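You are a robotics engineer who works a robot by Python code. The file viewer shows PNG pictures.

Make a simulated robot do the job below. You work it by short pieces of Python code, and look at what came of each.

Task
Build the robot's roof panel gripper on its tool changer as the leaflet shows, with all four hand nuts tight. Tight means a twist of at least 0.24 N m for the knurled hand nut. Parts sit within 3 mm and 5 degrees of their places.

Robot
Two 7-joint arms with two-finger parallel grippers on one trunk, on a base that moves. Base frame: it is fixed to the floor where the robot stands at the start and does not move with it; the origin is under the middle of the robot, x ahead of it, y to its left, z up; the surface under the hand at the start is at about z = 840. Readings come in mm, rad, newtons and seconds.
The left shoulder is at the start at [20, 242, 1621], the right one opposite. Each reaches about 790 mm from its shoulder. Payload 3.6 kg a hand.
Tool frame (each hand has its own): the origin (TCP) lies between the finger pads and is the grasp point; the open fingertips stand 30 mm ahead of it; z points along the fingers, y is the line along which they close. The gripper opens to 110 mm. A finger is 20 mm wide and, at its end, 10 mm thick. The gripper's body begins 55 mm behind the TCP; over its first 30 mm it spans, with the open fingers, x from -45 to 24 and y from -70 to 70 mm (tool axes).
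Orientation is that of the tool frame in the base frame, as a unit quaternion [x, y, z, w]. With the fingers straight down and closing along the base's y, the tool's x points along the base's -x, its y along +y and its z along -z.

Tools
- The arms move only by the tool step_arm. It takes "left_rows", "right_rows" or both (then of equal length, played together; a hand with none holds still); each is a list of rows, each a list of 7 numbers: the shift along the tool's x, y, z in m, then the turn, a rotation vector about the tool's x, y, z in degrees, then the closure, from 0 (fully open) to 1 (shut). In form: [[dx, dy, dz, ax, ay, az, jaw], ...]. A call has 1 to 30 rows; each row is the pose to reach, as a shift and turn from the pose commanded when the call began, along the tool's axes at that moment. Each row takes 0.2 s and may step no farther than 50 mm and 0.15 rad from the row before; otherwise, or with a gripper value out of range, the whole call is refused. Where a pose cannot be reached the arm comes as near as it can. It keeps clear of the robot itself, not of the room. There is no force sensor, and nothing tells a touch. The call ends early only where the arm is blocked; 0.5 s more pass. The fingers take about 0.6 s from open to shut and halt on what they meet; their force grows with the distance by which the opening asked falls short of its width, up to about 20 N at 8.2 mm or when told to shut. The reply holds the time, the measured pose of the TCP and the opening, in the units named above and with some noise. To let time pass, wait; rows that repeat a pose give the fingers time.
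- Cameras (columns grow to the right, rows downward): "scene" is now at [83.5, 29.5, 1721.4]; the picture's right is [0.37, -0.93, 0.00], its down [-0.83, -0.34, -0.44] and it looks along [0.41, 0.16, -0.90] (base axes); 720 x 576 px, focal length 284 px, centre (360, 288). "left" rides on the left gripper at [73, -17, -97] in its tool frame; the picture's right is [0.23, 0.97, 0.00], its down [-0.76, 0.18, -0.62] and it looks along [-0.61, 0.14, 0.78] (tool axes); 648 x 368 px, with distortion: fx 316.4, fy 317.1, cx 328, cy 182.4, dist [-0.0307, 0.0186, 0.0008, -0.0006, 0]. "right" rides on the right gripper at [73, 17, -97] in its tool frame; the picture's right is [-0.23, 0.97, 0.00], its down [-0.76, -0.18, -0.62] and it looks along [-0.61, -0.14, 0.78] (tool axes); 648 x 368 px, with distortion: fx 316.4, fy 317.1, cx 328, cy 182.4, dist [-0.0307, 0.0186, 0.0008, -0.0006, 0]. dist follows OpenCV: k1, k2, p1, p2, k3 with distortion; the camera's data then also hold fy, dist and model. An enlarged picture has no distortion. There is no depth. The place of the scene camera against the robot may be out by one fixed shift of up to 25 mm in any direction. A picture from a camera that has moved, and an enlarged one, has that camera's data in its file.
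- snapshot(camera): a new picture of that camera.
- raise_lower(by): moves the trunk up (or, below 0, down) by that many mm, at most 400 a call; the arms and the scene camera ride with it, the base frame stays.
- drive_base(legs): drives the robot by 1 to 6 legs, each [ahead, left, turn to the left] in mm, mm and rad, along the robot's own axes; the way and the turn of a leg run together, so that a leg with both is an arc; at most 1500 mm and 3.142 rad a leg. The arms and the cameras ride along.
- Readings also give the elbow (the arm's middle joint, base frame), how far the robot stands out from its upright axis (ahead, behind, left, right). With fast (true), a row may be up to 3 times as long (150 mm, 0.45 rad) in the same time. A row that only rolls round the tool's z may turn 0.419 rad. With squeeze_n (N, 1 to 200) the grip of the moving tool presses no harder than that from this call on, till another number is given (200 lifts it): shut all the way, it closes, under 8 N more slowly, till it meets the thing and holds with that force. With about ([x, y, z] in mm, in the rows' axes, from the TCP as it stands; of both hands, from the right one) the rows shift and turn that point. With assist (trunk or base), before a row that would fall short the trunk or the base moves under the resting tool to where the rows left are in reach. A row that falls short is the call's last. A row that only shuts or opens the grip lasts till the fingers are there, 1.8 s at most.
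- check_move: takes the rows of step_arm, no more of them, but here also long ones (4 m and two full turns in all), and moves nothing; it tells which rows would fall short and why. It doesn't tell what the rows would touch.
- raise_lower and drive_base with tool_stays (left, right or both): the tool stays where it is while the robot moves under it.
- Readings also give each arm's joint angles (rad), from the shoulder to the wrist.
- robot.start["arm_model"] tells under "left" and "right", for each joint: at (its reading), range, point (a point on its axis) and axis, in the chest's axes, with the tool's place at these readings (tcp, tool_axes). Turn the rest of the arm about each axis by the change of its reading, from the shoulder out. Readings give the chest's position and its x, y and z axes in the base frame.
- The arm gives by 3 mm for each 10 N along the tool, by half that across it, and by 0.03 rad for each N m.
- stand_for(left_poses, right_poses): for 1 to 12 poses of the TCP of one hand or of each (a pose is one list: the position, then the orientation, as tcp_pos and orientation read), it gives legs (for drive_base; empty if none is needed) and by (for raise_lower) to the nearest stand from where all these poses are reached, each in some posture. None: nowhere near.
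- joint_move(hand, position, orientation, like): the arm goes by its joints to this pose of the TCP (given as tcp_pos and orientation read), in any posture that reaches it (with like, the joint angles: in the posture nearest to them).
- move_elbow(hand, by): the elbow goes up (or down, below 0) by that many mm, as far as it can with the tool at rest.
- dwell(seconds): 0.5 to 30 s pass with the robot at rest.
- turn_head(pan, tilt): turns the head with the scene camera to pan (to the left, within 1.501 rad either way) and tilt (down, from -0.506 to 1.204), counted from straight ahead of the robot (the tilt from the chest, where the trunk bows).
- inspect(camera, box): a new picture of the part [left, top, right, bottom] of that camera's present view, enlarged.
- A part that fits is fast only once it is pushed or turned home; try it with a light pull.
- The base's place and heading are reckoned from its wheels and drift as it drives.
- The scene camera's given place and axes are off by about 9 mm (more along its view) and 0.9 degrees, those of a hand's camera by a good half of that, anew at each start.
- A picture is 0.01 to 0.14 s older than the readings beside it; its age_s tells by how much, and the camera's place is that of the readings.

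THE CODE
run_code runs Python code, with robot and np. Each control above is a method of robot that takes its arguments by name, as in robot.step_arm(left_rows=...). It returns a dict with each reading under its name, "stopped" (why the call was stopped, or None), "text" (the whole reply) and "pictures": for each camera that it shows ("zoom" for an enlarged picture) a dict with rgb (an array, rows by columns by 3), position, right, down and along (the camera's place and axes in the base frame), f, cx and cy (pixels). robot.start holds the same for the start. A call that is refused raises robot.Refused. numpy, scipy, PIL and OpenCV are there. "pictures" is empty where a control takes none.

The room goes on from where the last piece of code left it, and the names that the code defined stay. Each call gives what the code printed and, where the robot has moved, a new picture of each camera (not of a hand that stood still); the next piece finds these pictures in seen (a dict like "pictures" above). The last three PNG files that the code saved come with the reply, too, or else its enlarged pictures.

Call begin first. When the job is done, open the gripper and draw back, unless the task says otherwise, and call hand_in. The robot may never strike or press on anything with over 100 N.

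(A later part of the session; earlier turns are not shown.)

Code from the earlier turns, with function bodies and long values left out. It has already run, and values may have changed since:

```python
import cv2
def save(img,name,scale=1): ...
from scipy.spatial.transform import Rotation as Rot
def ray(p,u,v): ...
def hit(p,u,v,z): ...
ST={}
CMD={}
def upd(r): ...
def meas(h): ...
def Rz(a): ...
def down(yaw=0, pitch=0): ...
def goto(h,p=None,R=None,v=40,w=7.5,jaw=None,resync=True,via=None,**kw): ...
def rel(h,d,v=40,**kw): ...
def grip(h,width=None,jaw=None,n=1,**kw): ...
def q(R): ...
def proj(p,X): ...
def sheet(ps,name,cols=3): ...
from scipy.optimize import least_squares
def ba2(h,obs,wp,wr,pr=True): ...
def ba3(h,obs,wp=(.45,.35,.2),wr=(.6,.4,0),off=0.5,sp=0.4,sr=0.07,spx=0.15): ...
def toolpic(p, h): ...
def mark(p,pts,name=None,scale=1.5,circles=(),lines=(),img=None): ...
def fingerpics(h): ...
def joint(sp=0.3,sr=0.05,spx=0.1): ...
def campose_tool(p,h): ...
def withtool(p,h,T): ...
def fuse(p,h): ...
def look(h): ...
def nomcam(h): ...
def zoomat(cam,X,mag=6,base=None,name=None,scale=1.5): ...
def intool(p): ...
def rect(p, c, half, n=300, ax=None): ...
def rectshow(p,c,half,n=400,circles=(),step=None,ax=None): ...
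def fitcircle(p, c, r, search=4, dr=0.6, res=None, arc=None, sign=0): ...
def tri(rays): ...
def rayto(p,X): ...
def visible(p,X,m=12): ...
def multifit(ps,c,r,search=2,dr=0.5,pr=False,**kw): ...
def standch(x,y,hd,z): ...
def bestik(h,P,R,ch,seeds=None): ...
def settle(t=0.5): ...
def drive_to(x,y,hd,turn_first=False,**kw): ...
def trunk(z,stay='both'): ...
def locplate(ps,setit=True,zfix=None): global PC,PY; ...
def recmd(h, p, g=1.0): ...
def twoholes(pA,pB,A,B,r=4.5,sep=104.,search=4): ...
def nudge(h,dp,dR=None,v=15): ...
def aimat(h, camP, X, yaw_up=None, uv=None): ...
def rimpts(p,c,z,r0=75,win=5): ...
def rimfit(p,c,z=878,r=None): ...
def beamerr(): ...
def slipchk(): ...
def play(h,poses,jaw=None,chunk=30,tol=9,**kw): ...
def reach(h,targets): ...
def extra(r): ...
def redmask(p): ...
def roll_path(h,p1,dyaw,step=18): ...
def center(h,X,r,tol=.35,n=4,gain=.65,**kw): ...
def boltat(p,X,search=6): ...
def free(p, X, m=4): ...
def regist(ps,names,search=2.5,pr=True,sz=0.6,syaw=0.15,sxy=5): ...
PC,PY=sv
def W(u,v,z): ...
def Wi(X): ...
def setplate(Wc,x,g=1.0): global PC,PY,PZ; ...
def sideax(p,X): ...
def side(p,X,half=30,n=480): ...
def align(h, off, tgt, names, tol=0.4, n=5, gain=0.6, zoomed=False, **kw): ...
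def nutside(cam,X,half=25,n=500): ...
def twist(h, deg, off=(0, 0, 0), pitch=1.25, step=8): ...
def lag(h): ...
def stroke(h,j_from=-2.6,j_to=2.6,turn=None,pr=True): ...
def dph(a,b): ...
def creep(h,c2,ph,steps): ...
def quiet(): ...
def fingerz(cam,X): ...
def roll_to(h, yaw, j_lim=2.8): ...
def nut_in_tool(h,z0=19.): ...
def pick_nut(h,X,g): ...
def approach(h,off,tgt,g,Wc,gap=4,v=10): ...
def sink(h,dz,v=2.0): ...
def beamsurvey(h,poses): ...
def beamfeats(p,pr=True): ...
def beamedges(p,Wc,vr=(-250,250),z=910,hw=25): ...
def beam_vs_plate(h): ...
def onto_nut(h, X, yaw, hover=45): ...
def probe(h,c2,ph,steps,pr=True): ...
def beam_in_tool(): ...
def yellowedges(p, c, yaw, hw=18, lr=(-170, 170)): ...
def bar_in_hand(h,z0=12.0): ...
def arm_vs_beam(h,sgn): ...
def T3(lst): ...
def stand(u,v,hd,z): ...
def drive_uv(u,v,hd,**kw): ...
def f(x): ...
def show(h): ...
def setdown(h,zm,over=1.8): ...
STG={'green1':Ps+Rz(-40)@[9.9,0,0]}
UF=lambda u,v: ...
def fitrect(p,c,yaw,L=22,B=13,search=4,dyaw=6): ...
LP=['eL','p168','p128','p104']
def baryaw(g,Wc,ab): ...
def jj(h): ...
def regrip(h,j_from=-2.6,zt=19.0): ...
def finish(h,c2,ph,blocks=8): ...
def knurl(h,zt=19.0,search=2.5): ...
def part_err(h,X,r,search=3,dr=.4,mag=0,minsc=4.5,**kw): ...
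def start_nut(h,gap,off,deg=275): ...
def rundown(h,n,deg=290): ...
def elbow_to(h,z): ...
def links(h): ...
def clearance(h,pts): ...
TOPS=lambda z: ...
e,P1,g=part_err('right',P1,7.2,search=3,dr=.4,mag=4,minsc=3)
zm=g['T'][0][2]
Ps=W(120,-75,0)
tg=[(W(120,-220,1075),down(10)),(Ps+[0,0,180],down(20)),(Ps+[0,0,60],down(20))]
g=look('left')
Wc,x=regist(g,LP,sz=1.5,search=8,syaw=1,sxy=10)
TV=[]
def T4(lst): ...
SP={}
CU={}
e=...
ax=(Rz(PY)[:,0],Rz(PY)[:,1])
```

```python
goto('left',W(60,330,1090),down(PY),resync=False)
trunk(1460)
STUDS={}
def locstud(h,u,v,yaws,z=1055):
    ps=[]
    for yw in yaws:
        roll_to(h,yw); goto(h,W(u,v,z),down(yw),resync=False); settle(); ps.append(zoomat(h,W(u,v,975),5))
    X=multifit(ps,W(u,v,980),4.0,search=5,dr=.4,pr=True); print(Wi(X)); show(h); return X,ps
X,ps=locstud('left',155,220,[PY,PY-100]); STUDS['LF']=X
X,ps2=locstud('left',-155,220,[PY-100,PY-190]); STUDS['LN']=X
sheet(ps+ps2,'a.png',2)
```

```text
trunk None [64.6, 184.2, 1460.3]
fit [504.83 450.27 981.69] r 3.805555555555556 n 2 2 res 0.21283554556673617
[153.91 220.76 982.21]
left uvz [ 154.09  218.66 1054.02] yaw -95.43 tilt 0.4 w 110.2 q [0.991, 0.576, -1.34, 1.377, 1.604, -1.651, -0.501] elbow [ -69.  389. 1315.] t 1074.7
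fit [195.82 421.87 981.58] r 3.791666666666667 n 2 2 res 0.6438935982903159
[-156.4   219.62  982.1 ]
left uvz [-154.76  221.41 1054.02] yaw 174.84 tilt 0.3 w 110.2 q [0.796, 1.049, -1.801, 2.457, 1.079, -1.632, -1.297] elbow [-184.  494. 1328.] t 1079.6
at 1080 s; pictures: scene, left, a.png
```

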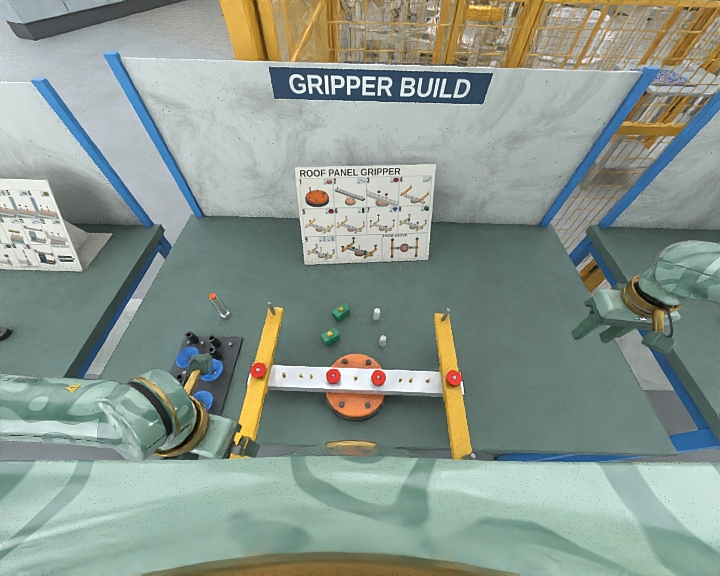

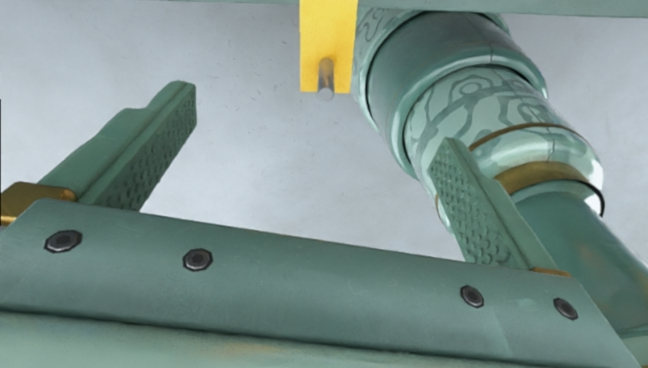

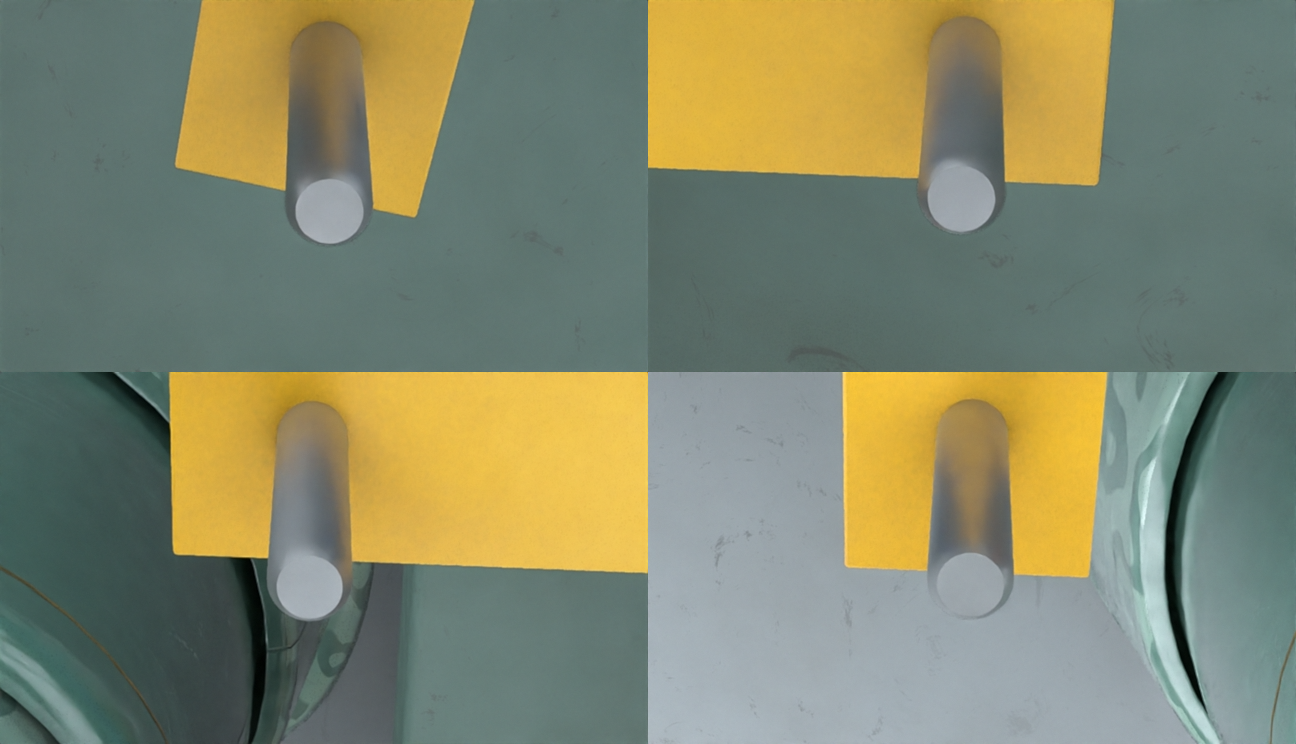

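```python
def hidden(p,X,held=None):
    # is X (world) hidden by the fingers, the gripper body or a held round part? held: list of (x,y,r,z0,z1) in the tool frame
    if 'T' not in p: return np.zeros(len(X),bool)
    Tp,TR=p['T']; x=(X-Tp)@TR; c=TR.T@(p['position']-Tp); w=ST[p['cam']+'_gripper_width']
    s=np.linspace(0.25,.985,120)[:,None,None]; Q=c+(x-c)*s
    ay=np.abs(Q[...,1]); hid=((np.abs(Q[...,0])<11.2)&(ay>w/2-.5)&(ay<w/2+np.where(Q[...,2]>13,12.5,18))&(Q[...,2]<31)).any(0)
    hid|=((Q[...,0]<28)&(Q[...,2]<-52)&(ay<72)).any(0)
    for hx,hy,r,z0,z1 in held or []: hid|=((np.hypot(Q[...,0]-hx,Q[...,1]-hy)<r+1)&(Q[...,2]>z0-1)&(Q[...,2]<z1+1)).any(0)
    return hid
def m_circle(c,r,arc=(0,360),n=36):
    t=np.radians(np.linspace(*arc,n,endpoint=False)); return np.array(c)+np.c_[r*np.cos(t),r*np.sin(t),0*t],np.c_[-np.sin(t),np.cos(t),0*t]
def m_line(a,b,n=16):
    a=np.array(a,float);b=np.array(b,float); return np.linspace(a,b,n),np.tile((b-a)/np.linalg.norm(b-a),(n,1))
def facing(p,c): d=p['position']-np.array(c); return np.degrees(np.arctan2(d[1],d[0])),np.degrees(np.arccos(min(1,1e-9+0))) 
def m_sil(p,c,r,z0,z1,n=14):
    a=facing(p,c)[0]; D=np.linalg.norm((p['position']-c)[:2]); b=np.degrees(np.arccos(r/D))
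    return [m_line(np.r_[c[:2],z0]+Rz(a+s*b)@[r,0,0],np.r_[c[:2],z1]+Rz(a+s*b)@[r,0,0],n) for s in(1,-1)]
def edgefit(p,model,c0,search=2.5,sz=1.0,held=None,occl=True,pr=True,draw=False,sy=None):
    im=cv2.GaussianBlur(p['rgb'].astype(np.float32),(0,0),1.2 if p['f']>600 else .6); H_,W_=im.shape[:2]; c=np.array(c0,float)
    for it,sr in enumerate([search,search*.5,.6,.4]):
        parts=model(p,c); X=np.vstack([a for a,b in parts]); T=np.vstack([b for a,b in parts])
        uv=proj(p,X); t=proj(p,X+T*.1)-uv; t/=np.linalg.norm(t,axis=1)[:,None]; nrm=np.c_[-t[:,1],t[:,0]]
        sc=p['f']/np.linalg.norm(X-p['position'],axis=1)
        ok=(uv[:,0]>4)&(uv[:,0]<W_-4)&(uv[:,1]>4)&(uv[:,1]<H_-4)
        if occl: ok&=~hidden(p,X,held)
        X,uv,nrm,sc=X[ok],uv[ok],nrm[ok],sc[ok]
        k=np.linspace(-sr,sr,41); S=uv[:,None,:]+nrm[:,None,:]*(k[None,:,None]*sc[:,None,None])-.5
        f=lambda d:cv2.remap(im,(S[...,0]+d*nrm[:,None,0]).astype(np.float32),(S[...,1]+d*nrm[:,None,1]).astype(np.float32),cv2.INTER_LINEAR,borderMode=cv2.BORDER_REPLICATE)
        G=np.linalg.norm(f(.7)-f(-.7),axis=2); j=G.argmax(1); gm=G.max(1); good=(gm>3)&(j>0)&(j<40); off=k[j]*sc
        def res(d): return np.r_[(np.sum((proj(p,X+c*0+d)-uv)*nrm,1)-off)[good]/sc[good]/.06,(c[2]+d[2]-c0[2])/sz,0 if sy is None else (c[1]+d[1])/sy]
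        s=least_squares(res,np.zeros(3),loss='cauchy',f_scale=8 if it==0 else 3 if it==1 else 1.5); c=c+s.x
    r=np.abs(s.fun[:-2])*.06; inl=(r<.15).sum()
    if pr: print('edgefit',c,'inliers %d/%d'%(inl,len(X)),'med %.3f'%np.median(r))
    out=None
    if draw:
        out=p['rgb'].copy()
        for (u,v),g_ in zip(proj(p,X+s.x),good): cv2.circle(out,(int(16*(u-.5)),int(16*(v-.5))),20,(255,0,255) if g_ else (0,255,255),-1,cv2.LINE_AA,4)
    return c,inl/max(1,len(X)),out
def stud_model(sgn):
    def model(p,c):
        ex=Rz(PY)@[sgn,0,0]; ey=Rz(PY)@[0,1,0]; b=c-[0,0,52]; a=facing(p,c)[0]
        parts=[m_circle(c,3.8,n=24),m_circle(b,5,(a-75,a+75),14)]+m_sil(p,c,5,b[2]+3,c[2]-4)
        L=[m_line(b-ex*35+s*18*ey,b+ex*18+s*18*ey,18) for s in(1,-1)]+[m_line(b+ex*20-16*ey,b+ex*20+16*ey,16)]
        out=[]
        for X,T in L:
            Q=p['position']+(X-p['position'])*np.linspace(.6,.99,60)[:,None,None]; vis=~((np.linalg.norm(Q[...,:2]-c[:2],axis=2)<6.2)&(Q[...,2]<c[2]+1)).any(0); out.append((X[vis],T[vis]))
        return parts+out
    return model
ims=[]
for p,k,sg in[(ps[0],'LF',1),(ps[1],'LF',1),(ps2[0],'LN',-1),(ps2[1],'LN',-1)]:
    c,q_,im=edgefit(p,stud_model(sg),STUDS[k],sz=3,draw=True); ims.append(im); print(Wi(c))
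roll_to('left',-60)
goto('left',W(-20,330,1060),down(-20),resync=False); grip('left',30)
goto('left',np.r_[SP['A'][:2],965],down(PY+15),resync=False,via=[(np.r_[SP['A'][:2],1030],down(PY+15))]); settle(); show('left')
sa=zoomat('left',SP['A']-[0,0,15],5); sheet([ims[1],ims[3],sa['rgb'],rectshow(sa,SP['A'],15,372)],'a.png',2)
```

```text
edgefit [504.8  450.08 982.07] inliers 82/92 med 0.051
[153.85 220.57 982.59]
edgefit [504.6  450.52 981.69] inliers 84/90 med 0.042
[153.7  221.02 982.21]
edgefit [195.33 421.82 982.5 ] inliers 78/90 med 0.036
[-156.9   219.6   983.02]
edgefit [196.49 422.41 981.95] inliers 85/93 med 0.042
[-155.69  220.09  982.47]
left uvz [ 65.29 372.76 964.72] yaw 19.70 tilt 0.3 w 29.8 q [0.684, 0.916, -1.258, 1.431, 1.438, -1.285, 1.126] elbow [-167.  473. 1300.] t 1087.0
at 1087 s; pictures: scene, left, a.png
```

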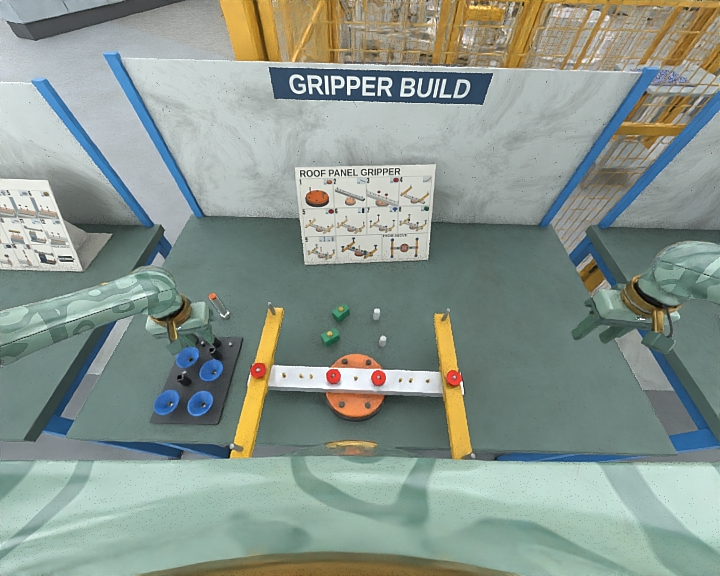

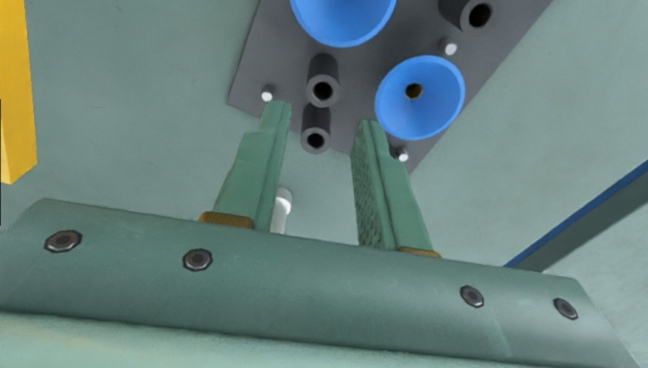

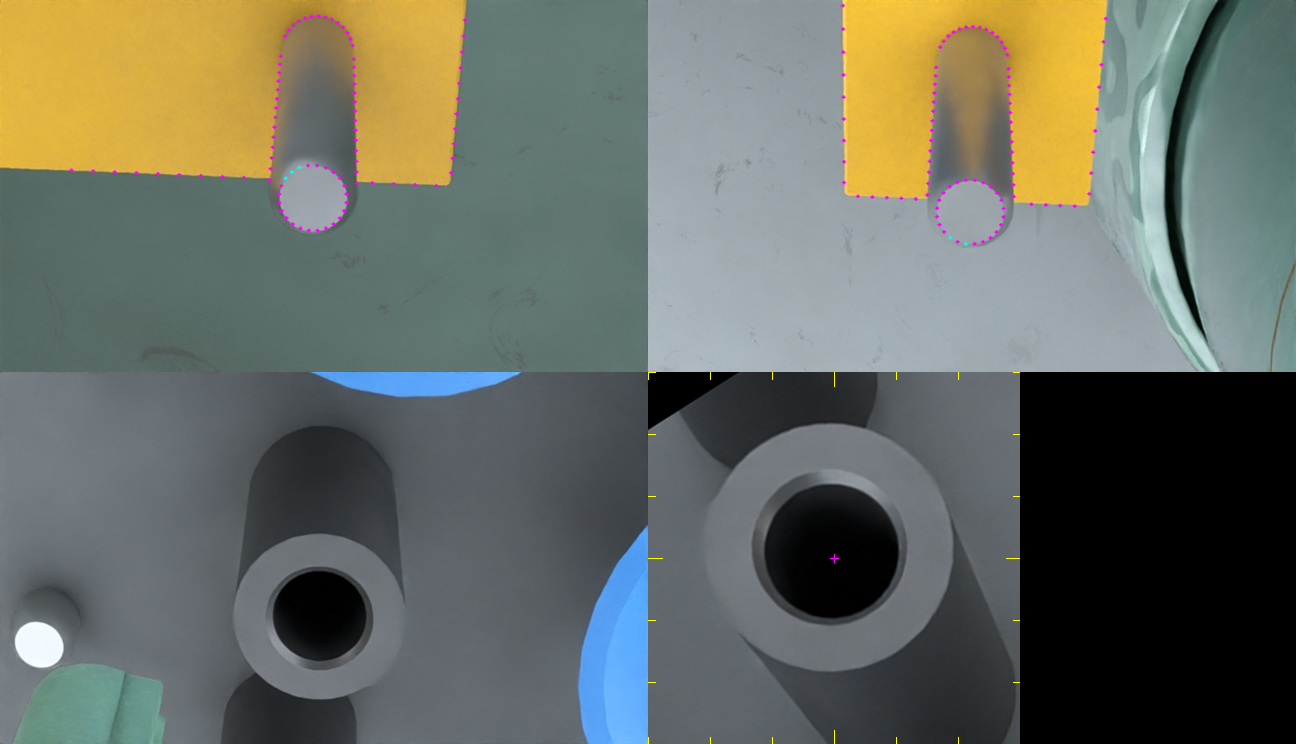

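```python
SH=40
def spacer_model(p,c,h=None,body=True):
    h=h or SH; a=facing(p,c)[0]; b=c+p.get('dn',np.array([0,0,-1.]))*h
    parts=[m_circle(c,10,n=48),m_circle(c,6.2,n=24)]
    if body: parts+=[m_circle(b,10,(a-70,a+70),20)]+m_sil(p,c,10,c[2]+(b[2]-c[2])*.1,c[2]+(b[2]-c[2])*.95)
    return parts
c,q_,_=edgefit(sa,lambda p,c:spacer_model(p,c,body=False),SP['A'],search=2,sz=2)
print([ (hh,fitcircle(sa,c-[0,0,hh],10,1.5,0,arc=(150,250))[0]-c) for hh in(38,40,42)])
def pick_round(h,X,model,ztop,w,yaw,hover=None,mag=4,zmin=.55,search=2.0):
    # X: top centre. Lowers the open fingers until the top is at ztop in the tool frame; returns before closing
    g=zoomat(h,X-[0,0,10],mag); X,q_,_=edgefit(g,model,X,search=search,sz=1); assert q_>zmin,'poor fit'
    recmd(h,g,.8); grip(h,w); goto(h,[X[0],X[1],X[2]+36],down(yaw),resync=False,v=18); settle()
    for i in range(3):
        g=zoomat(h,X-[0,0,10],mag); X,q_,_=edgefit(g,model,X,search=2,sz=1); assert q_>zmin,'poor fit'
        e=X-g['T'][0]; print('in tool',g['T'][1].T@e)
        if np.linalg.norm(e[:2])<.9: break
        nudge(h,np.r_[e[:2]*.7,0]); settle()
    nudge(h,np.r_[e[:2]*.4,0]); rel(h,[0,0,e[2]+ztop],v=7); settle()
    g=zoomat(h,X-[0,0,10],mag); X,q_,im=edgefit(g,model,X,search=2,sz=1,draw=True); print('in tool',g['T'][1].T@(X-g['T'][0]))
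    return X,g,im
X,g,im=pick_round('left',c,spacer_model,11,30,PY+15); save(im,'a.png'); show('left')
```

```text
edgefit [404.21 594.55 886.28] inliers 61/72 med 0.031
[(38, array([ -0.5 ,  -0.31, -38.  ])), (40, array([ -0.02,   0.  , -40.  ])), (42, array([  0.46,   0.33, -42.  ]))]
edgefit [404.21 594.58 886.23] inliers 106/120 med 0.039
edgefit [403.79 594.04 886.48] inliers 104/120 med 0.033
in tool [-0.48 -0.83 36.68]
edgefit [403.99 594.22 886.64] inliers 101/111 med 0.025
in tool [ 0.63  0.69 10.3 ]
left uvz [ 67.47 372.47 897.22] yaw 20.15 tilt 0.1 w 29.8 q [0.625, 0.75, -1.253, 1.126, 1.382, -1.127, 0.953] elbow [-154.  433. 1261.] t 1091.2
at 1091 s; pictures: scene, left, a.png
```

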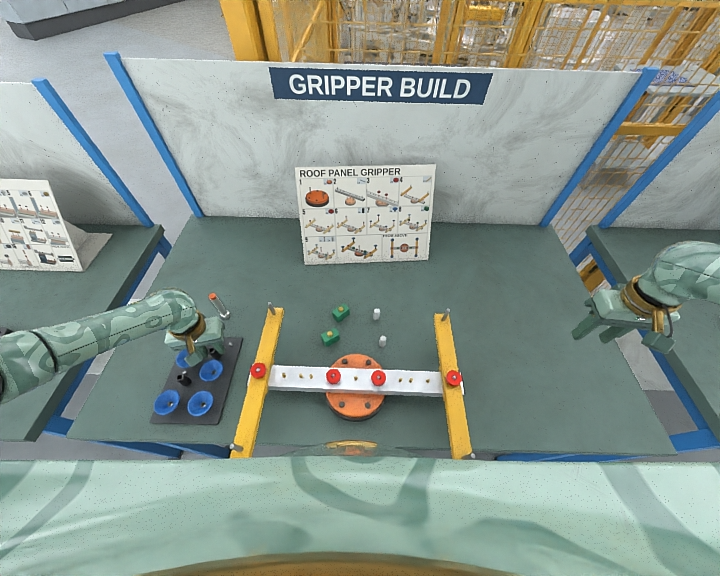

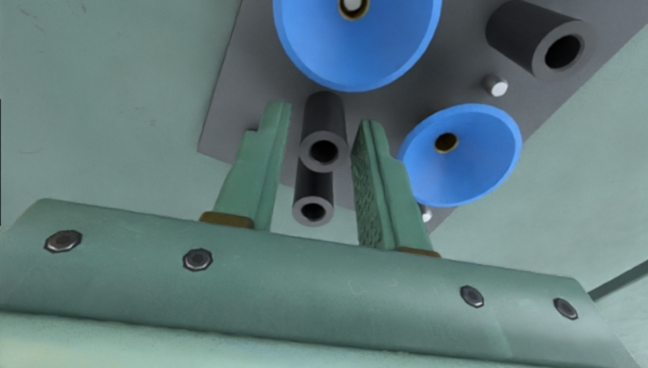

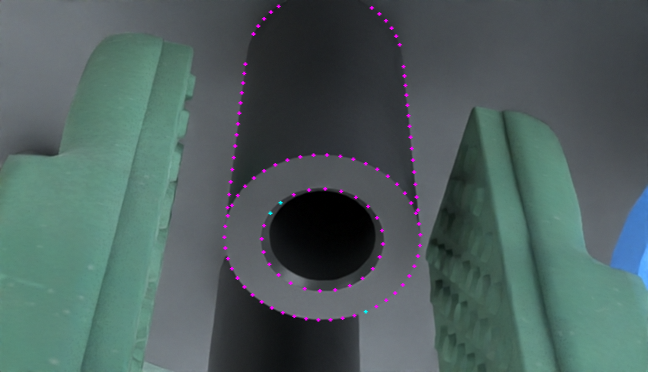

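```python
def held_round(h,model,z0,L,rb,mag=3.2):
    g=zoomat(h,meas(h)[0]+meas(h)[1]@[0,0,z0+L*.45],mag); t=intool(g); t['dn']=np.array([0,0,1.])
    c,q_,im=edgefit(t,model,[0.3,0,z0],search=2.5,sz=1.0,draw=True); assert q_>.5
    b,rr,sc=fitcircle(t,c+[0,0,L],rb,1.5,0,arc=(-60,40)); print('top',c,'bottom',b,'sc %.1f'%sc,'w',ST[h+'_gripper_width'])
    return c,b,im
grip('left',jaw=1.0); rel('left',[0,0,18],v=4); rel('left',[0,0,50],v=15); settle()
ct,cb,im=held_round('left',spacer_model,10.5,40,10); save(im,'a.png')
```

```text
edgefit [ 0.63  0.   10.06] inliers 72/82 med 0.044
top [ 0.63  0.   10.06] bottom [ 0.63 -0.06 50.06] sc 8.4 w 18.8
at 1095 s; pictures: scene, left, a.png
```

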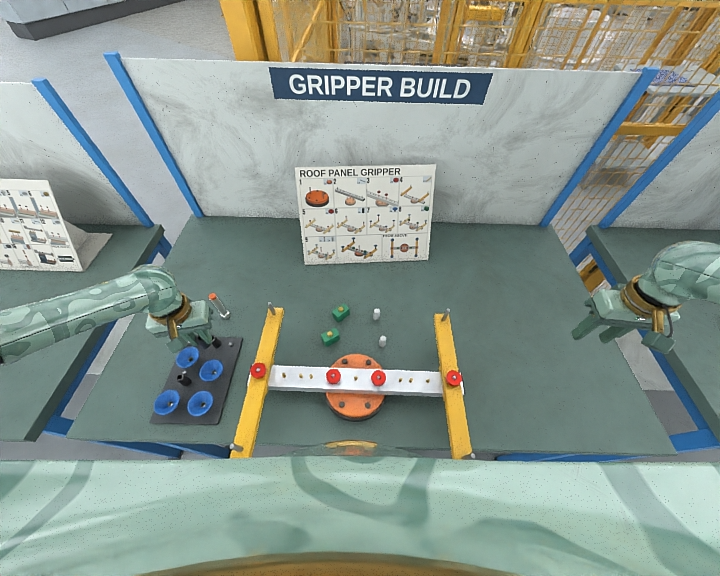

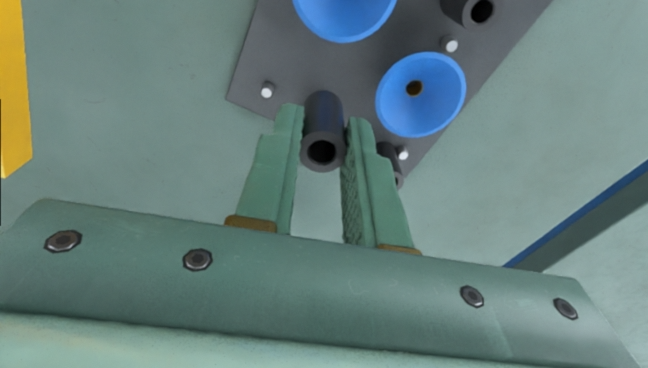

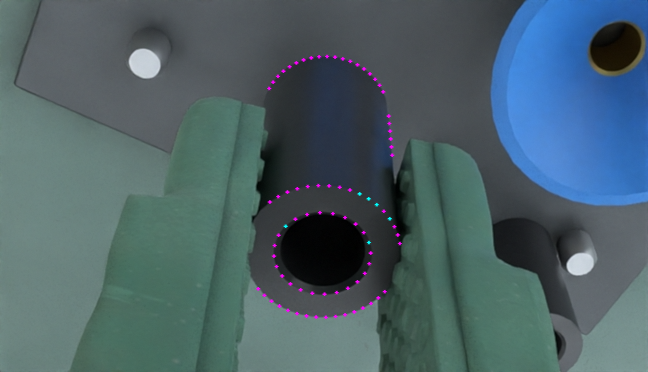

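```python
def over_stud(h,X,sgn,cb,held,yaw,gap=4,model=None,mag=3.2,tol=.45,n=5,qmin=.5):
    # X: stud tip; cb: the held part's bottom centre in the tool frame
    model=model or stud_model(sgn); R=down(yaw)
    goto(h,X+[0,0,34]-R@cb,R,resync=False,v=25); settle()
    g=zoomat(h,X-[0,0,25],mag); X,q_,_=edgefit(g,model,X,search=4,sz=1.5,held=held); assert q_>qmin,'poor fit'
    Tp,TR=g['T']; e=X-(Tp+TR@cb); dR=Rot.from_rotvec(np.cross(TR[:,2],[0,0,-1.])*.7).as_matrix()
    nudge(h,np.r_[e[:2]*.8,0],dR); rel(h,[0,0,e[2]+gap],v=10); settle()
    for i in range(n):
        g=zoomat(h,X-[0,0,30],mag); X,q_,im=edgefit(g,model,X,search=2.5,sz=.7,held=held,draw=True); assert q_>qmin,'poor fit'
        Tp,TR=g['T']; e=X-(Tp+TR@cb); print('  err',e,'tilt',TR[:2,2]*1000)
        if np.linalg.norm(e[:2])<tol or i==n-1: break
        nudge(h,np.r_[e[:2]*.6,0]); settle()
    return X,e,im
HELD=[(ct[0],ct[1],10,ct[2],cb[2])]
goto('left',np.r_[CMD['left'][0][:2],1068],None,resync=False)
X,e,im=over_stud('left',STUDS['LF'],1,cb,HELD,PY); save(im,'a.png'); show('left')
```

```text
edgefit [504.67 449.96 981.54] inliers 89/101 med 0.056
edgefit [504.16 450.61 981.6 ] inliers 63/65 med 0.043
  err [ 0.3   0.12 -5.28] tilt [-6.58  1.69]
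left uvz [ 153.55  220.51 1036.92] yaw 4.93 tilt 0.5 w 18.8 q [0.941, 0.552, -1.292, 1.326, 1.562, -1.642, 1.208] elbow [ -75.  383. 1299.] t 1101.1
at 1101 s; pictures: scene, left, a.png
```

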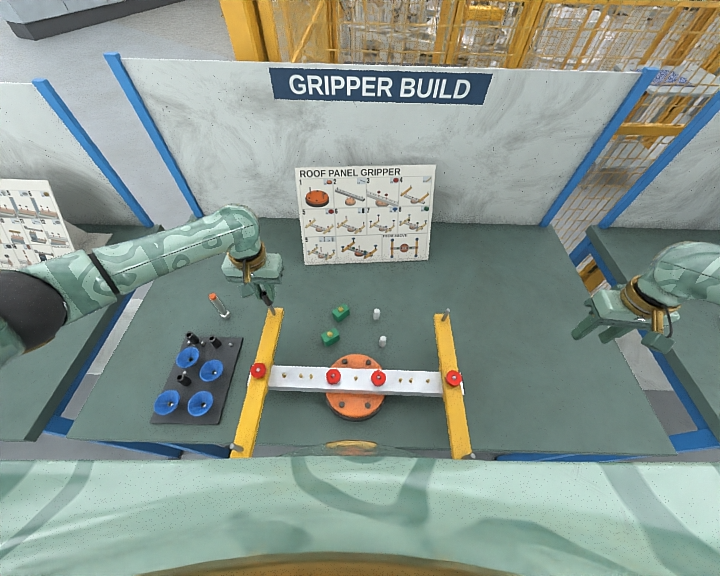

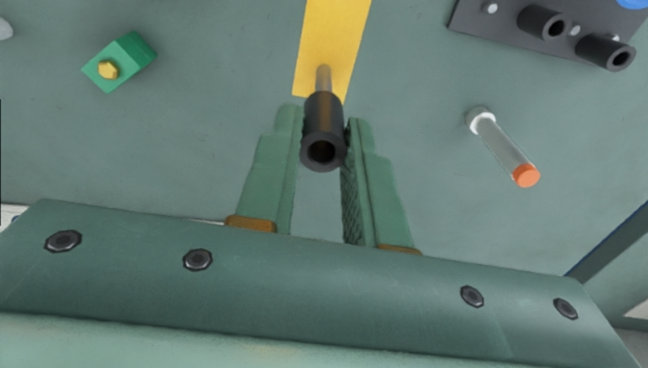

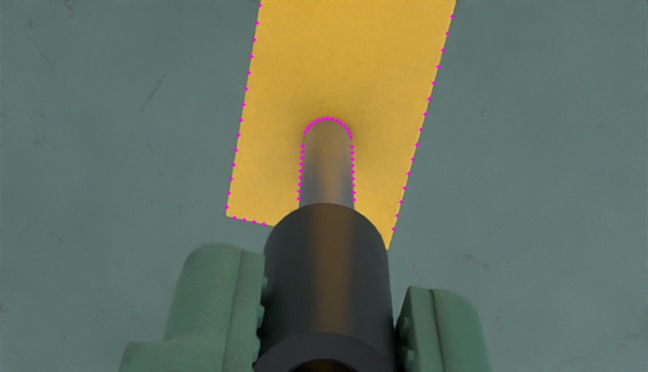

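```python
def track(h,X,cb,model,held,mag=3.2):
    g=zoomat(h,X-[0,0,40],mag); Xn,q_,im=edgefit(g,model,X,search=2.5,sz=.7,held=held,draw=True,pr=False); Tp,TR=g['T']
    e=Xn-(Tp+TR@cb); print('  tip minus bottom',e,'q %.2f'%q_); return e,im
gap=-e[2]
d=sink('left',gap+8); assert d>gap+5.5
d=sink('left',38,4); assert d>35
e,im=track('left',X,cb,stud_model(1),HELD)
d=sink('left',52-e[2]+1.5,1.5)
e,im=track('left',X,cb,stud_model(1),HELD); save(im,'a.png')
```

```text
asked 13.3 got 14.1 cmd-meas [-0.04  0.07  0.24]
asked 38.0 got 36.9 cmd-meas [-0.64 -0.03 -0.86]
  tip minus bottom [ 0.08 -0.49 46.55] q 0.95
asked 7.0 got 6.7 cmd-meas [-0.44  0.57 -1.11]
  tip minus bottom [ 0.43 -0.13 52.16] q 0.83
at 1109 s; pictures: scene, left, a.png
```

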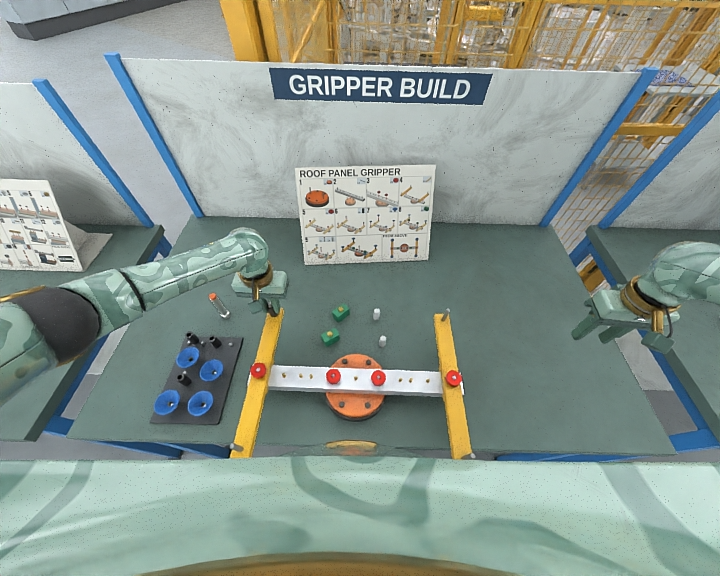

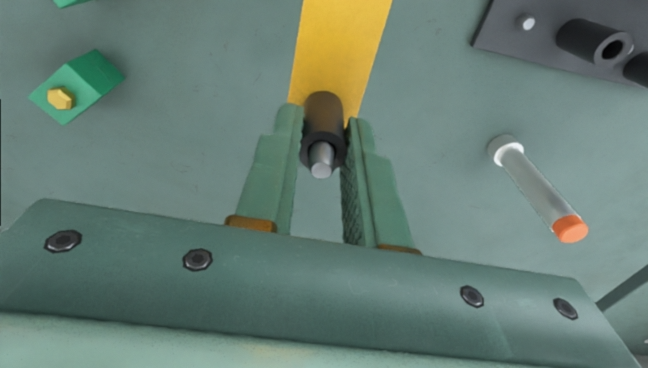

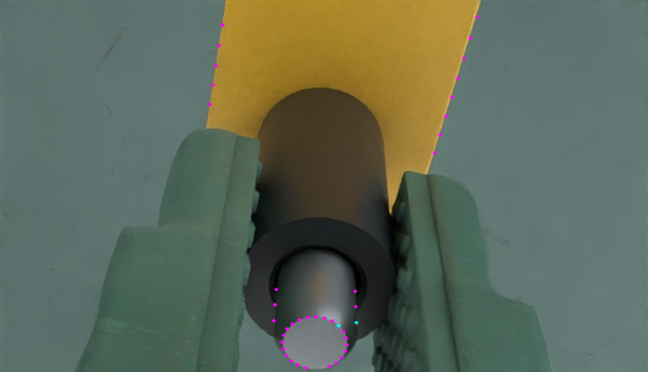

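```python
d=sink('left',3.5,1); e,im=track('left',X,cb,stud_model(1),HELD)
rel('left',[0,0,4.5],v=1.5); settle(); e,im=track('left',X,cb,stud_model(1),HELD)
rel('left',[0,0,3],v=1); settle(); e,im=track('left',X,cb,stud_model(1),HELD); print(CMD['left'][0]-meas('left')[0])
held_round('left',spacer_model,10.1,40,10); save(im,'a.png')
```

```text
asked 3.5 got 0.2 cmd-meas [-0.34  0.67 -4.41]
  tip minus bottom [ 0.41 -0.16 52.  ] q 0.97
  tip minus bottom [ 0.38 -0.13 52.02] q 0.95
  tip minus bottom [-0.06 -0.45 50.44] q 0.89
[-1.44 -0.13 -0.11]
edgefit [ 0.71 -0.04  9.94] inliers 61/82 med 0.036
top [ 0.71 -0.04  9.94] bottom [ 0.71 -0.06 49.94] sc 10.5 w 18.8
at 1113 s; pictures: scene, a.png
```

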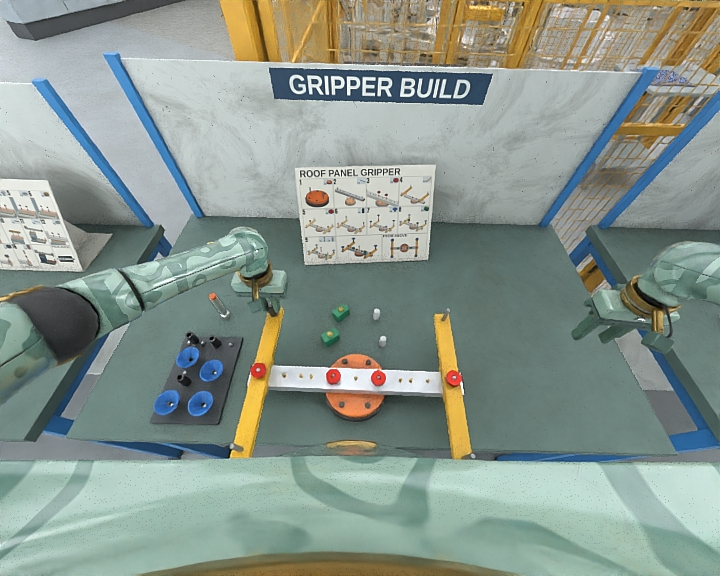

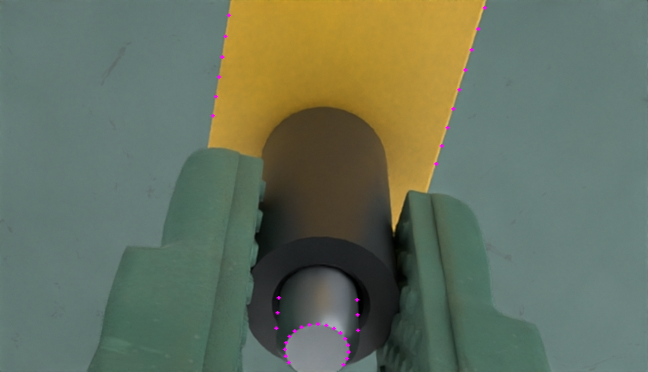

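```python
d=sink('left',3.5,1.5); e,im=track('left',X,cb,stud_model(1),HELD)
rel('left',[0,0,1],v=1); grip('left',32); rel('left',[0,0,85],v=18)
def fetch_spacer(X,yaw,w=30):
    h='left'; z=max(CMD[h][0][2],1066)
    goto(h,np.r_[X[:2],965],down(yaw),resync=False,via=[(np.r_[CMD[h][0][:2],z],CMD[h][1]),(np.r_[X[:2],1040],down(yaw))]); grip(h,w); settle()
    X,g,im=pick_round(h,X,spacer_model,11,w,yaw,search=3.5); assert np.linalg.norm((X-g['T'][0])[:2])<2
    grip(h,jaw=1.0); rel(h,[0,0,18],v=4); rel(h,[0,0,50],v=15); settle()
    ct,cb,im=held_round(h,spacer_model,10.5,40,10); assert np.linalg.norm((ct-cb)[:2])<.6
    goto(h,np.r_[CMD[h][0][:2],1068],None,resync=False)
    return ct,cb,im
def put_spacer(X,sgn,yaw,ct,cb):
    h='left'; held=[(ct[0],ct[1],10,ct[2],cb[2])]
    X,e,im0=over_stud(h,X,sgn,cb,held,yaw); gap=-e[2]; show(h); assert np.linalg.norm(e[:2])<1
    d=sink(h,gap+8); assert d>gap+5.5
    d=sink(h,38,4); assert d>35
    e,im=track(h,X,cb,stud_model(sgn),held)
    d=sink(h,52-e[2]+2.5,1.5); e,im=track(h,X,cb,stud_model(sgn),held); assert e[2]>51.2
    rel(h,[0,0,1.5],v=1); grip(h,32); rel(h,[0,0,85],v=18)
    return X,im0,im
ct,cb,im=fetch_spacer(SP['D'],PY+2); save(im,'a.png')
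```

```text
asked 3.5 got 2.1 cmd-meas [-0.24 -0.33 -1.51]
  tip minus bottom [ 0.53 -0.31 51.98] q 0.95
edgefit [326.98 641.16 886.32] inliers 108/120 med 0.036
edgefit [327.32 640.72 886.06] inliers 112/120 med 0.037
in tool [ 0.59  0.09 37.46]
edgefit [327.33 641.02 886.27] inliers 92/110 med 0.039
in tool [ 0.56 -0.56 10.16]
edgefit [ 0.62  0.01 10.31] inliers 74/80 med 0.054
top [ 0.62  0.01 10.31] bottom [ 0.64  0.03 50.31] sc 7.4 w 18.8
at 1131 s; pictures: scene, left, a.png
```

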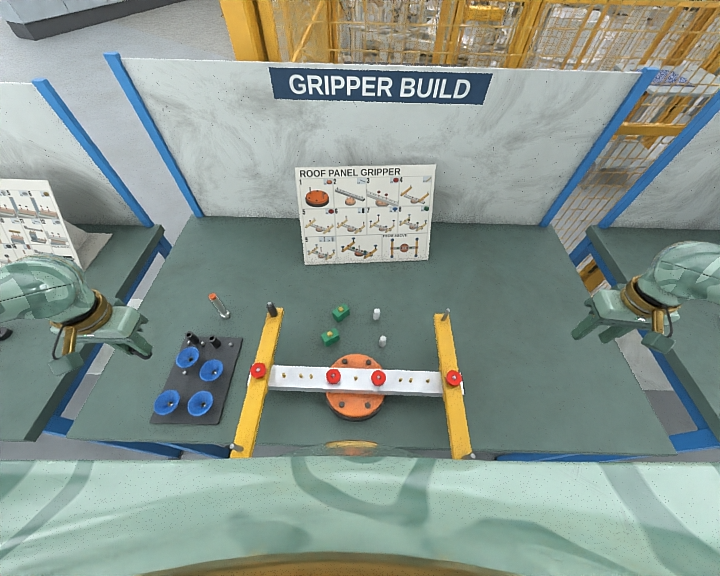

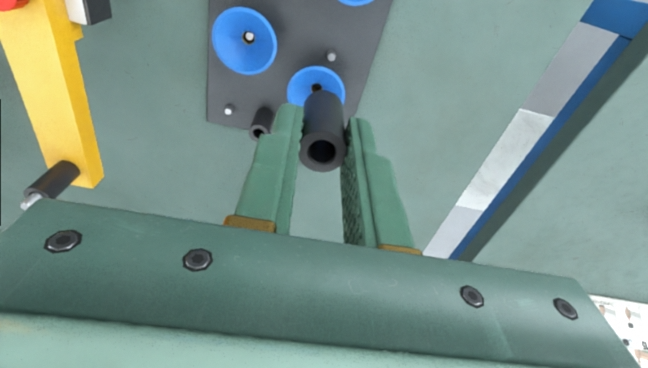

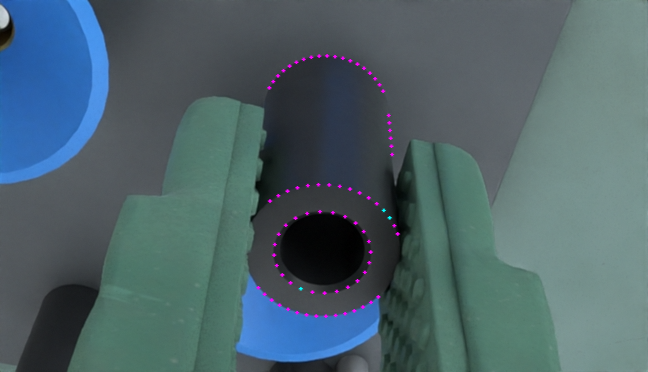

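```python
roll_to('left',-140); trunk(1500,stay='left')
print(reach('left',[(STUDS['LN']+[0,0,84],down(-140)),(STUDS['LN']+[0,0,0],down(-140))]))
X,im0,im=put_spacer(STUDS['LN'],-1,-140,ct,cb); sheet([im0,im],'a.png',2)
```

```text
trunk None [63.1, 182.9, 1499.6]
every row is in reach
edgefit [197.09 422.14 982.38] inliers 90/106 med 0.054
edgefit [196.31 421.68 981.07] inliers 67/68 med 0.038
  err [-1.09  1.58 -3.19] tilt [ 2.4  -1.59]
edgefit [196.76 421.92 981.27] inliers 62/65 med 0.048
  err [-0.03 -0.23 -2.73] tilt [ 2.86 -1.78]
left uvz [-155.02  219.62 1034.92] yaw -140.23 tilt 0.2 w 18.8 q [0.372, 0.99, -1.445, 2.264, 0.955, -1.588, -0.728] elbow [-235.  481. 1317.] t 1141.1
asked 10.7 got 9.1 cmd-meas [ 0.93 -0.91  0.46]
asked 38.0 got 38.0 cmd-meas [1.03 0.79 0.46]
  tip minus bottom [-0.83 -1.15 42.66] q 0.79
asked 11.8 got 6.8 cmd-meas [ 1.63  0.09 -4.59]
  tip minus bottom [-1.08 -0.96 50.74] q 0.71
Traceback (most recent call last):
  File "code134", line 4, in <module>
    X,im0,im=put_spacer(STUDS['LN'],-1,-140,ct,cb); sheet([im0,im],'a.png',2)
             ~~~~~~~~~~^^^^^^^^^^^^^^^^^^^^^^^^^^^
  File "code133", line 18, in put_spacer
    d=sink(h,52-e[2]+2.5,1.5); e,im=track(h,X,cb,stud_model(sgn),held); assert e[2]>51.2
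                                                                               ^^^^^^^^^
AssertionError
at 1149 s; pictures: scene, right, left, 1725_zoom.png, 1730_zoom.png, 1733_zoom.png
```

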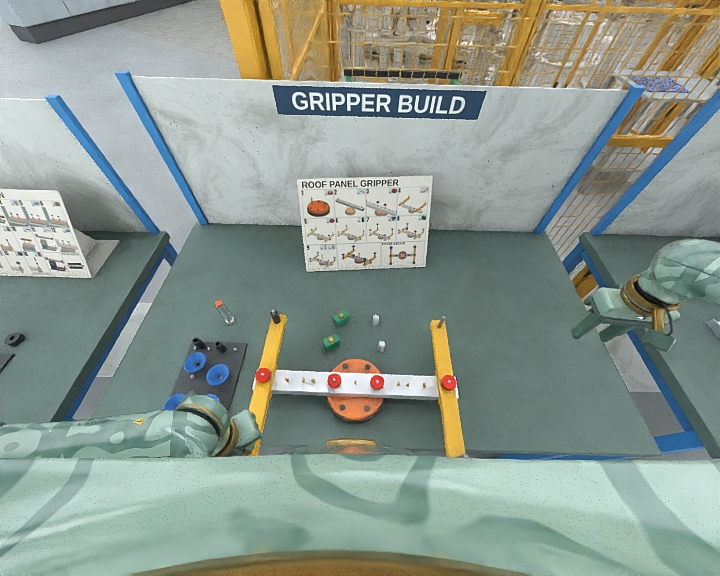

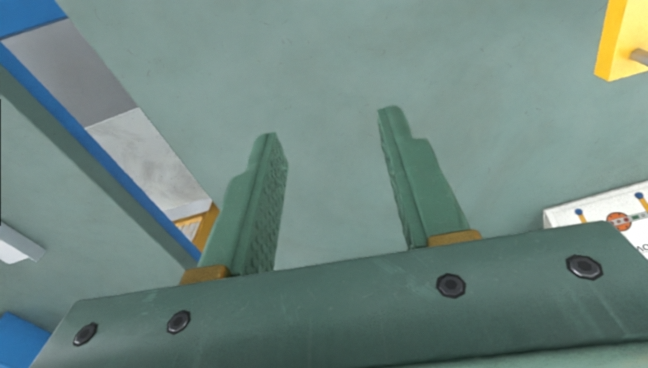

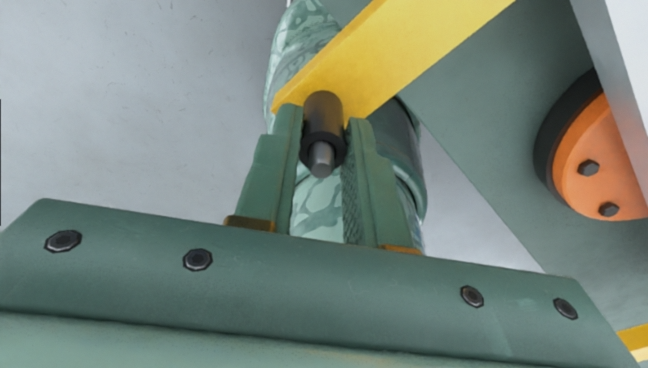

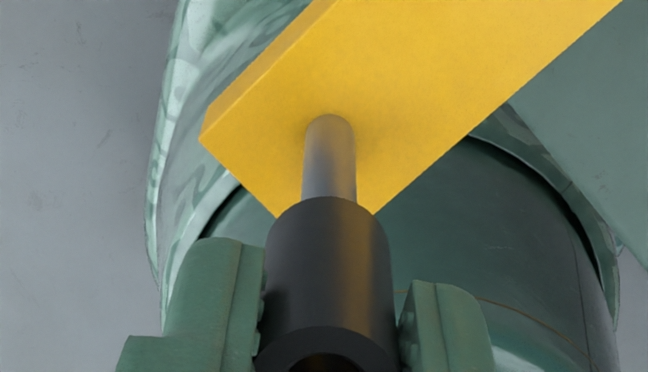

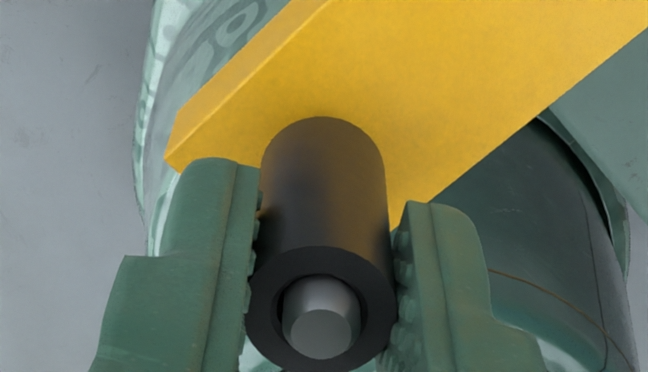

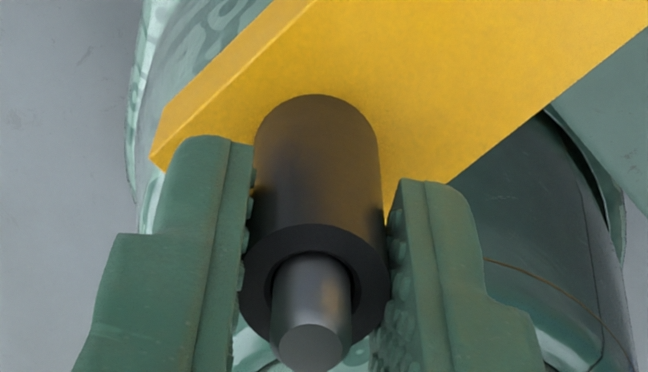

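```python
def protrude(h,ct,z0=-2):
    # stud tip above the held spacer's top, taking the stud to be on the spacer's axis
    g=zoomat(h,meas(h)[0]+meas(h)[1]@[0,0,z0+3],5); t=intool(g)
    c,r,sc=fitcircle(t,[ct[0],ct[1],z0],3.8,4,.25); o=t['position']; k=(ct[0]-o[0])/(c[0]-o[0]); X=o+(c-o)*k
    print('  tip in tool',X,'r %.2f sc %.1f'%(r*k,sc),'stands out %.1f'%(ct[2]-X[2])); return ct[2]-X[2]
ct2,_,_=held_round('left',spacer_model,10.3,40,10)
pr=protrude('left',ct2); assert pr>11
rel('left',[0,0,4],v=1.5); grip('left',32); rel('left',[0,0,85],v=18); quiet()
```

```text
edgefit [ 0.66 -0.04 10.14] inliers 60/82 med 0.043
top [ 0.66 -0.04 10.14] bottom [ 0.68 -0.08 50.14] sc 12.6 w 18.8
  tip in tool [ 0.66 -0.13 -2.43] r 3.74 sc 8.5 stands out 12.6
at 1152 s; pictures: scene, left, a.png
```

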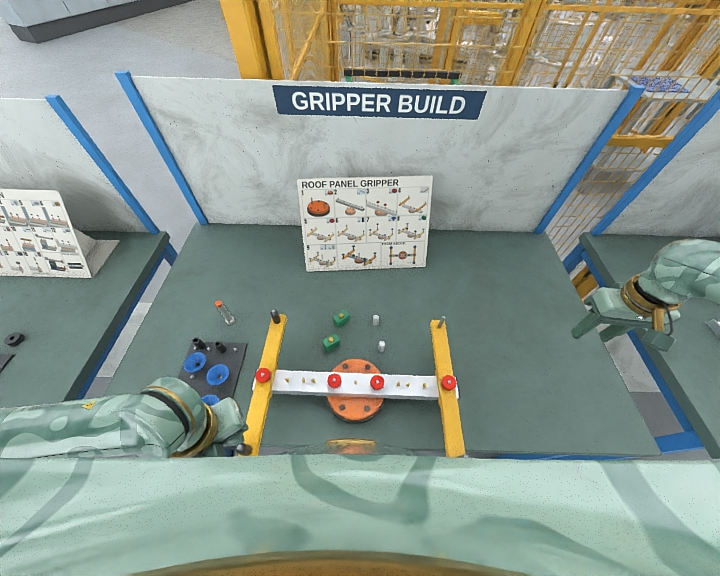

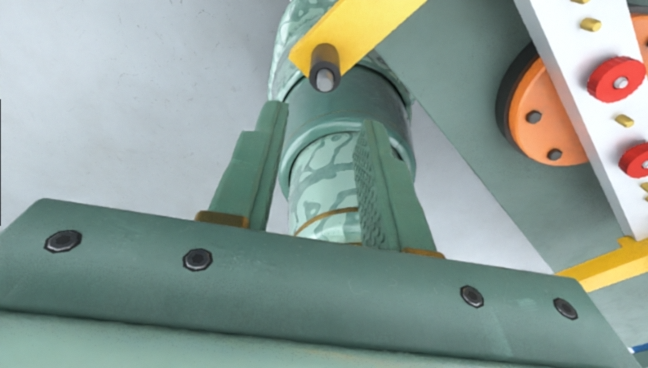

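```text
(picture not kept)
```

```python
SPW={k:Wi(v) for k,v in SP.items()}; CUW={k:Wi(v) for k,v in CU.items()}
for st in[(-310,-4,-38,1440),(-310,-4,-45,1450)]:
    print(st)
    for nm,P,yw in[('C',W(105,447,897),20),('d',W(-63,437,890),5),('dup',W(-63,437,1070),5),('cup',W(-62,359,1070),5),('RF',W(155,-220,980),-30),('RFup',W(155,-220,1070),-30),('RN',W(-155,-220,980),-150),('RNup',W(-155,-220,1070),-150)]:
        e,qq=bestik('left',P,down(yw),stand(*st)); print('  ',nm,round(e,1),qq)
goto('left',W(-20,330,1110),down(-60),resync=False); roll_to('left',10)
drive_uv(*Wi([*ST['robot x, y, heading'][:2],0])[:2],-40)
trunk(1445,stay='left')
upd(robot.turn_head(pan=0.55,tilt=1.0)); show('left'); show('right')
```

```text
(-310, -4, -38, 1440)
   C 0.0 [-0.45  1.41 -0.99  1.31  2.39 -0.19  0.1 ]
   d 0.0 [-1.05  1.27 -0.64  1.61 -0.57 -0.27  2.68]
   dup 0.0 [ 0.38  2.03 -2.23  2.16 -0.89 -0.31  2.98]
   cup 0.0 [-0.17  1.91 -1.72  2.39 -0.45 -0.63  2.89]
   RF 0.0 [ 0.7   0.14 -0.83  1.05  1.15 -1.81  1.22]
   RFup 0.0 [ 0.8   0.24 -0.88  1.32  1.46 -2.13  1.52]
   RN 0.0 [ 0.51 -0.01 -1.39  1.55  1.18 -2.04  0.05]
   RNup 0.0 [ 0.65 -0.02 -1.37  1.78  1.57 -2.39  0.41]
(-310, -4, -45, 1450)
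   C 0.0 [-0.83  1.3  -0.69  1.23 -0.25  0.19  2.56]
   d 0.0 [-1.03  0.08  0.76  1.5   1.2  -1.04 -0.02]
   dup 0.0 [-1.13 -0.16  1.23  2.07  1.53 -1.75  0.21]
   cup 0.0 [ 0.33  1.88 -2.31  2.31 -0.6  -0.65  2.98]
   RF 0.0 [ 0.61  0.3  -0.79  1.2   1.18 -1.82  1.3 ]
   RFup 0.0 [ 0.71  0.41 -0.84  1.46  1.49 -2.12  1.6 ]
   RN 0.0 [ 0.48  0.08 -1.35  1.61  1.15 -2.01  0.11]
   RNup 0.0 [ 0.62  0.08 -1.35  1.85  1.54 -2.37  0.48]
drive None [61.6, 186.0, -0.584] [62.5, 180.4, 1498.3]
trunk None [64.8, 181.2, 1448.0]
left uvz [ 126.92   58.53 1109.12] yaw -31.10 tilt 0.0 w 32.0 q [0.628, 1.255, -1.045, 2.199, 1.634, -1.693, 1.463] elbow [ 103.  339. 1358.] t 1162.4
right uvz [-335.93 -602.26 1068.72] yaw -40.86 tilt 0.3 w 43.8 q [0.508, 1.302, -0.894, 1.66, 1.698, -1.449, 0.86] elbow [-579. -483. 1364.] t 1162.4
at 1162 s; pictures: scene, right, left
```

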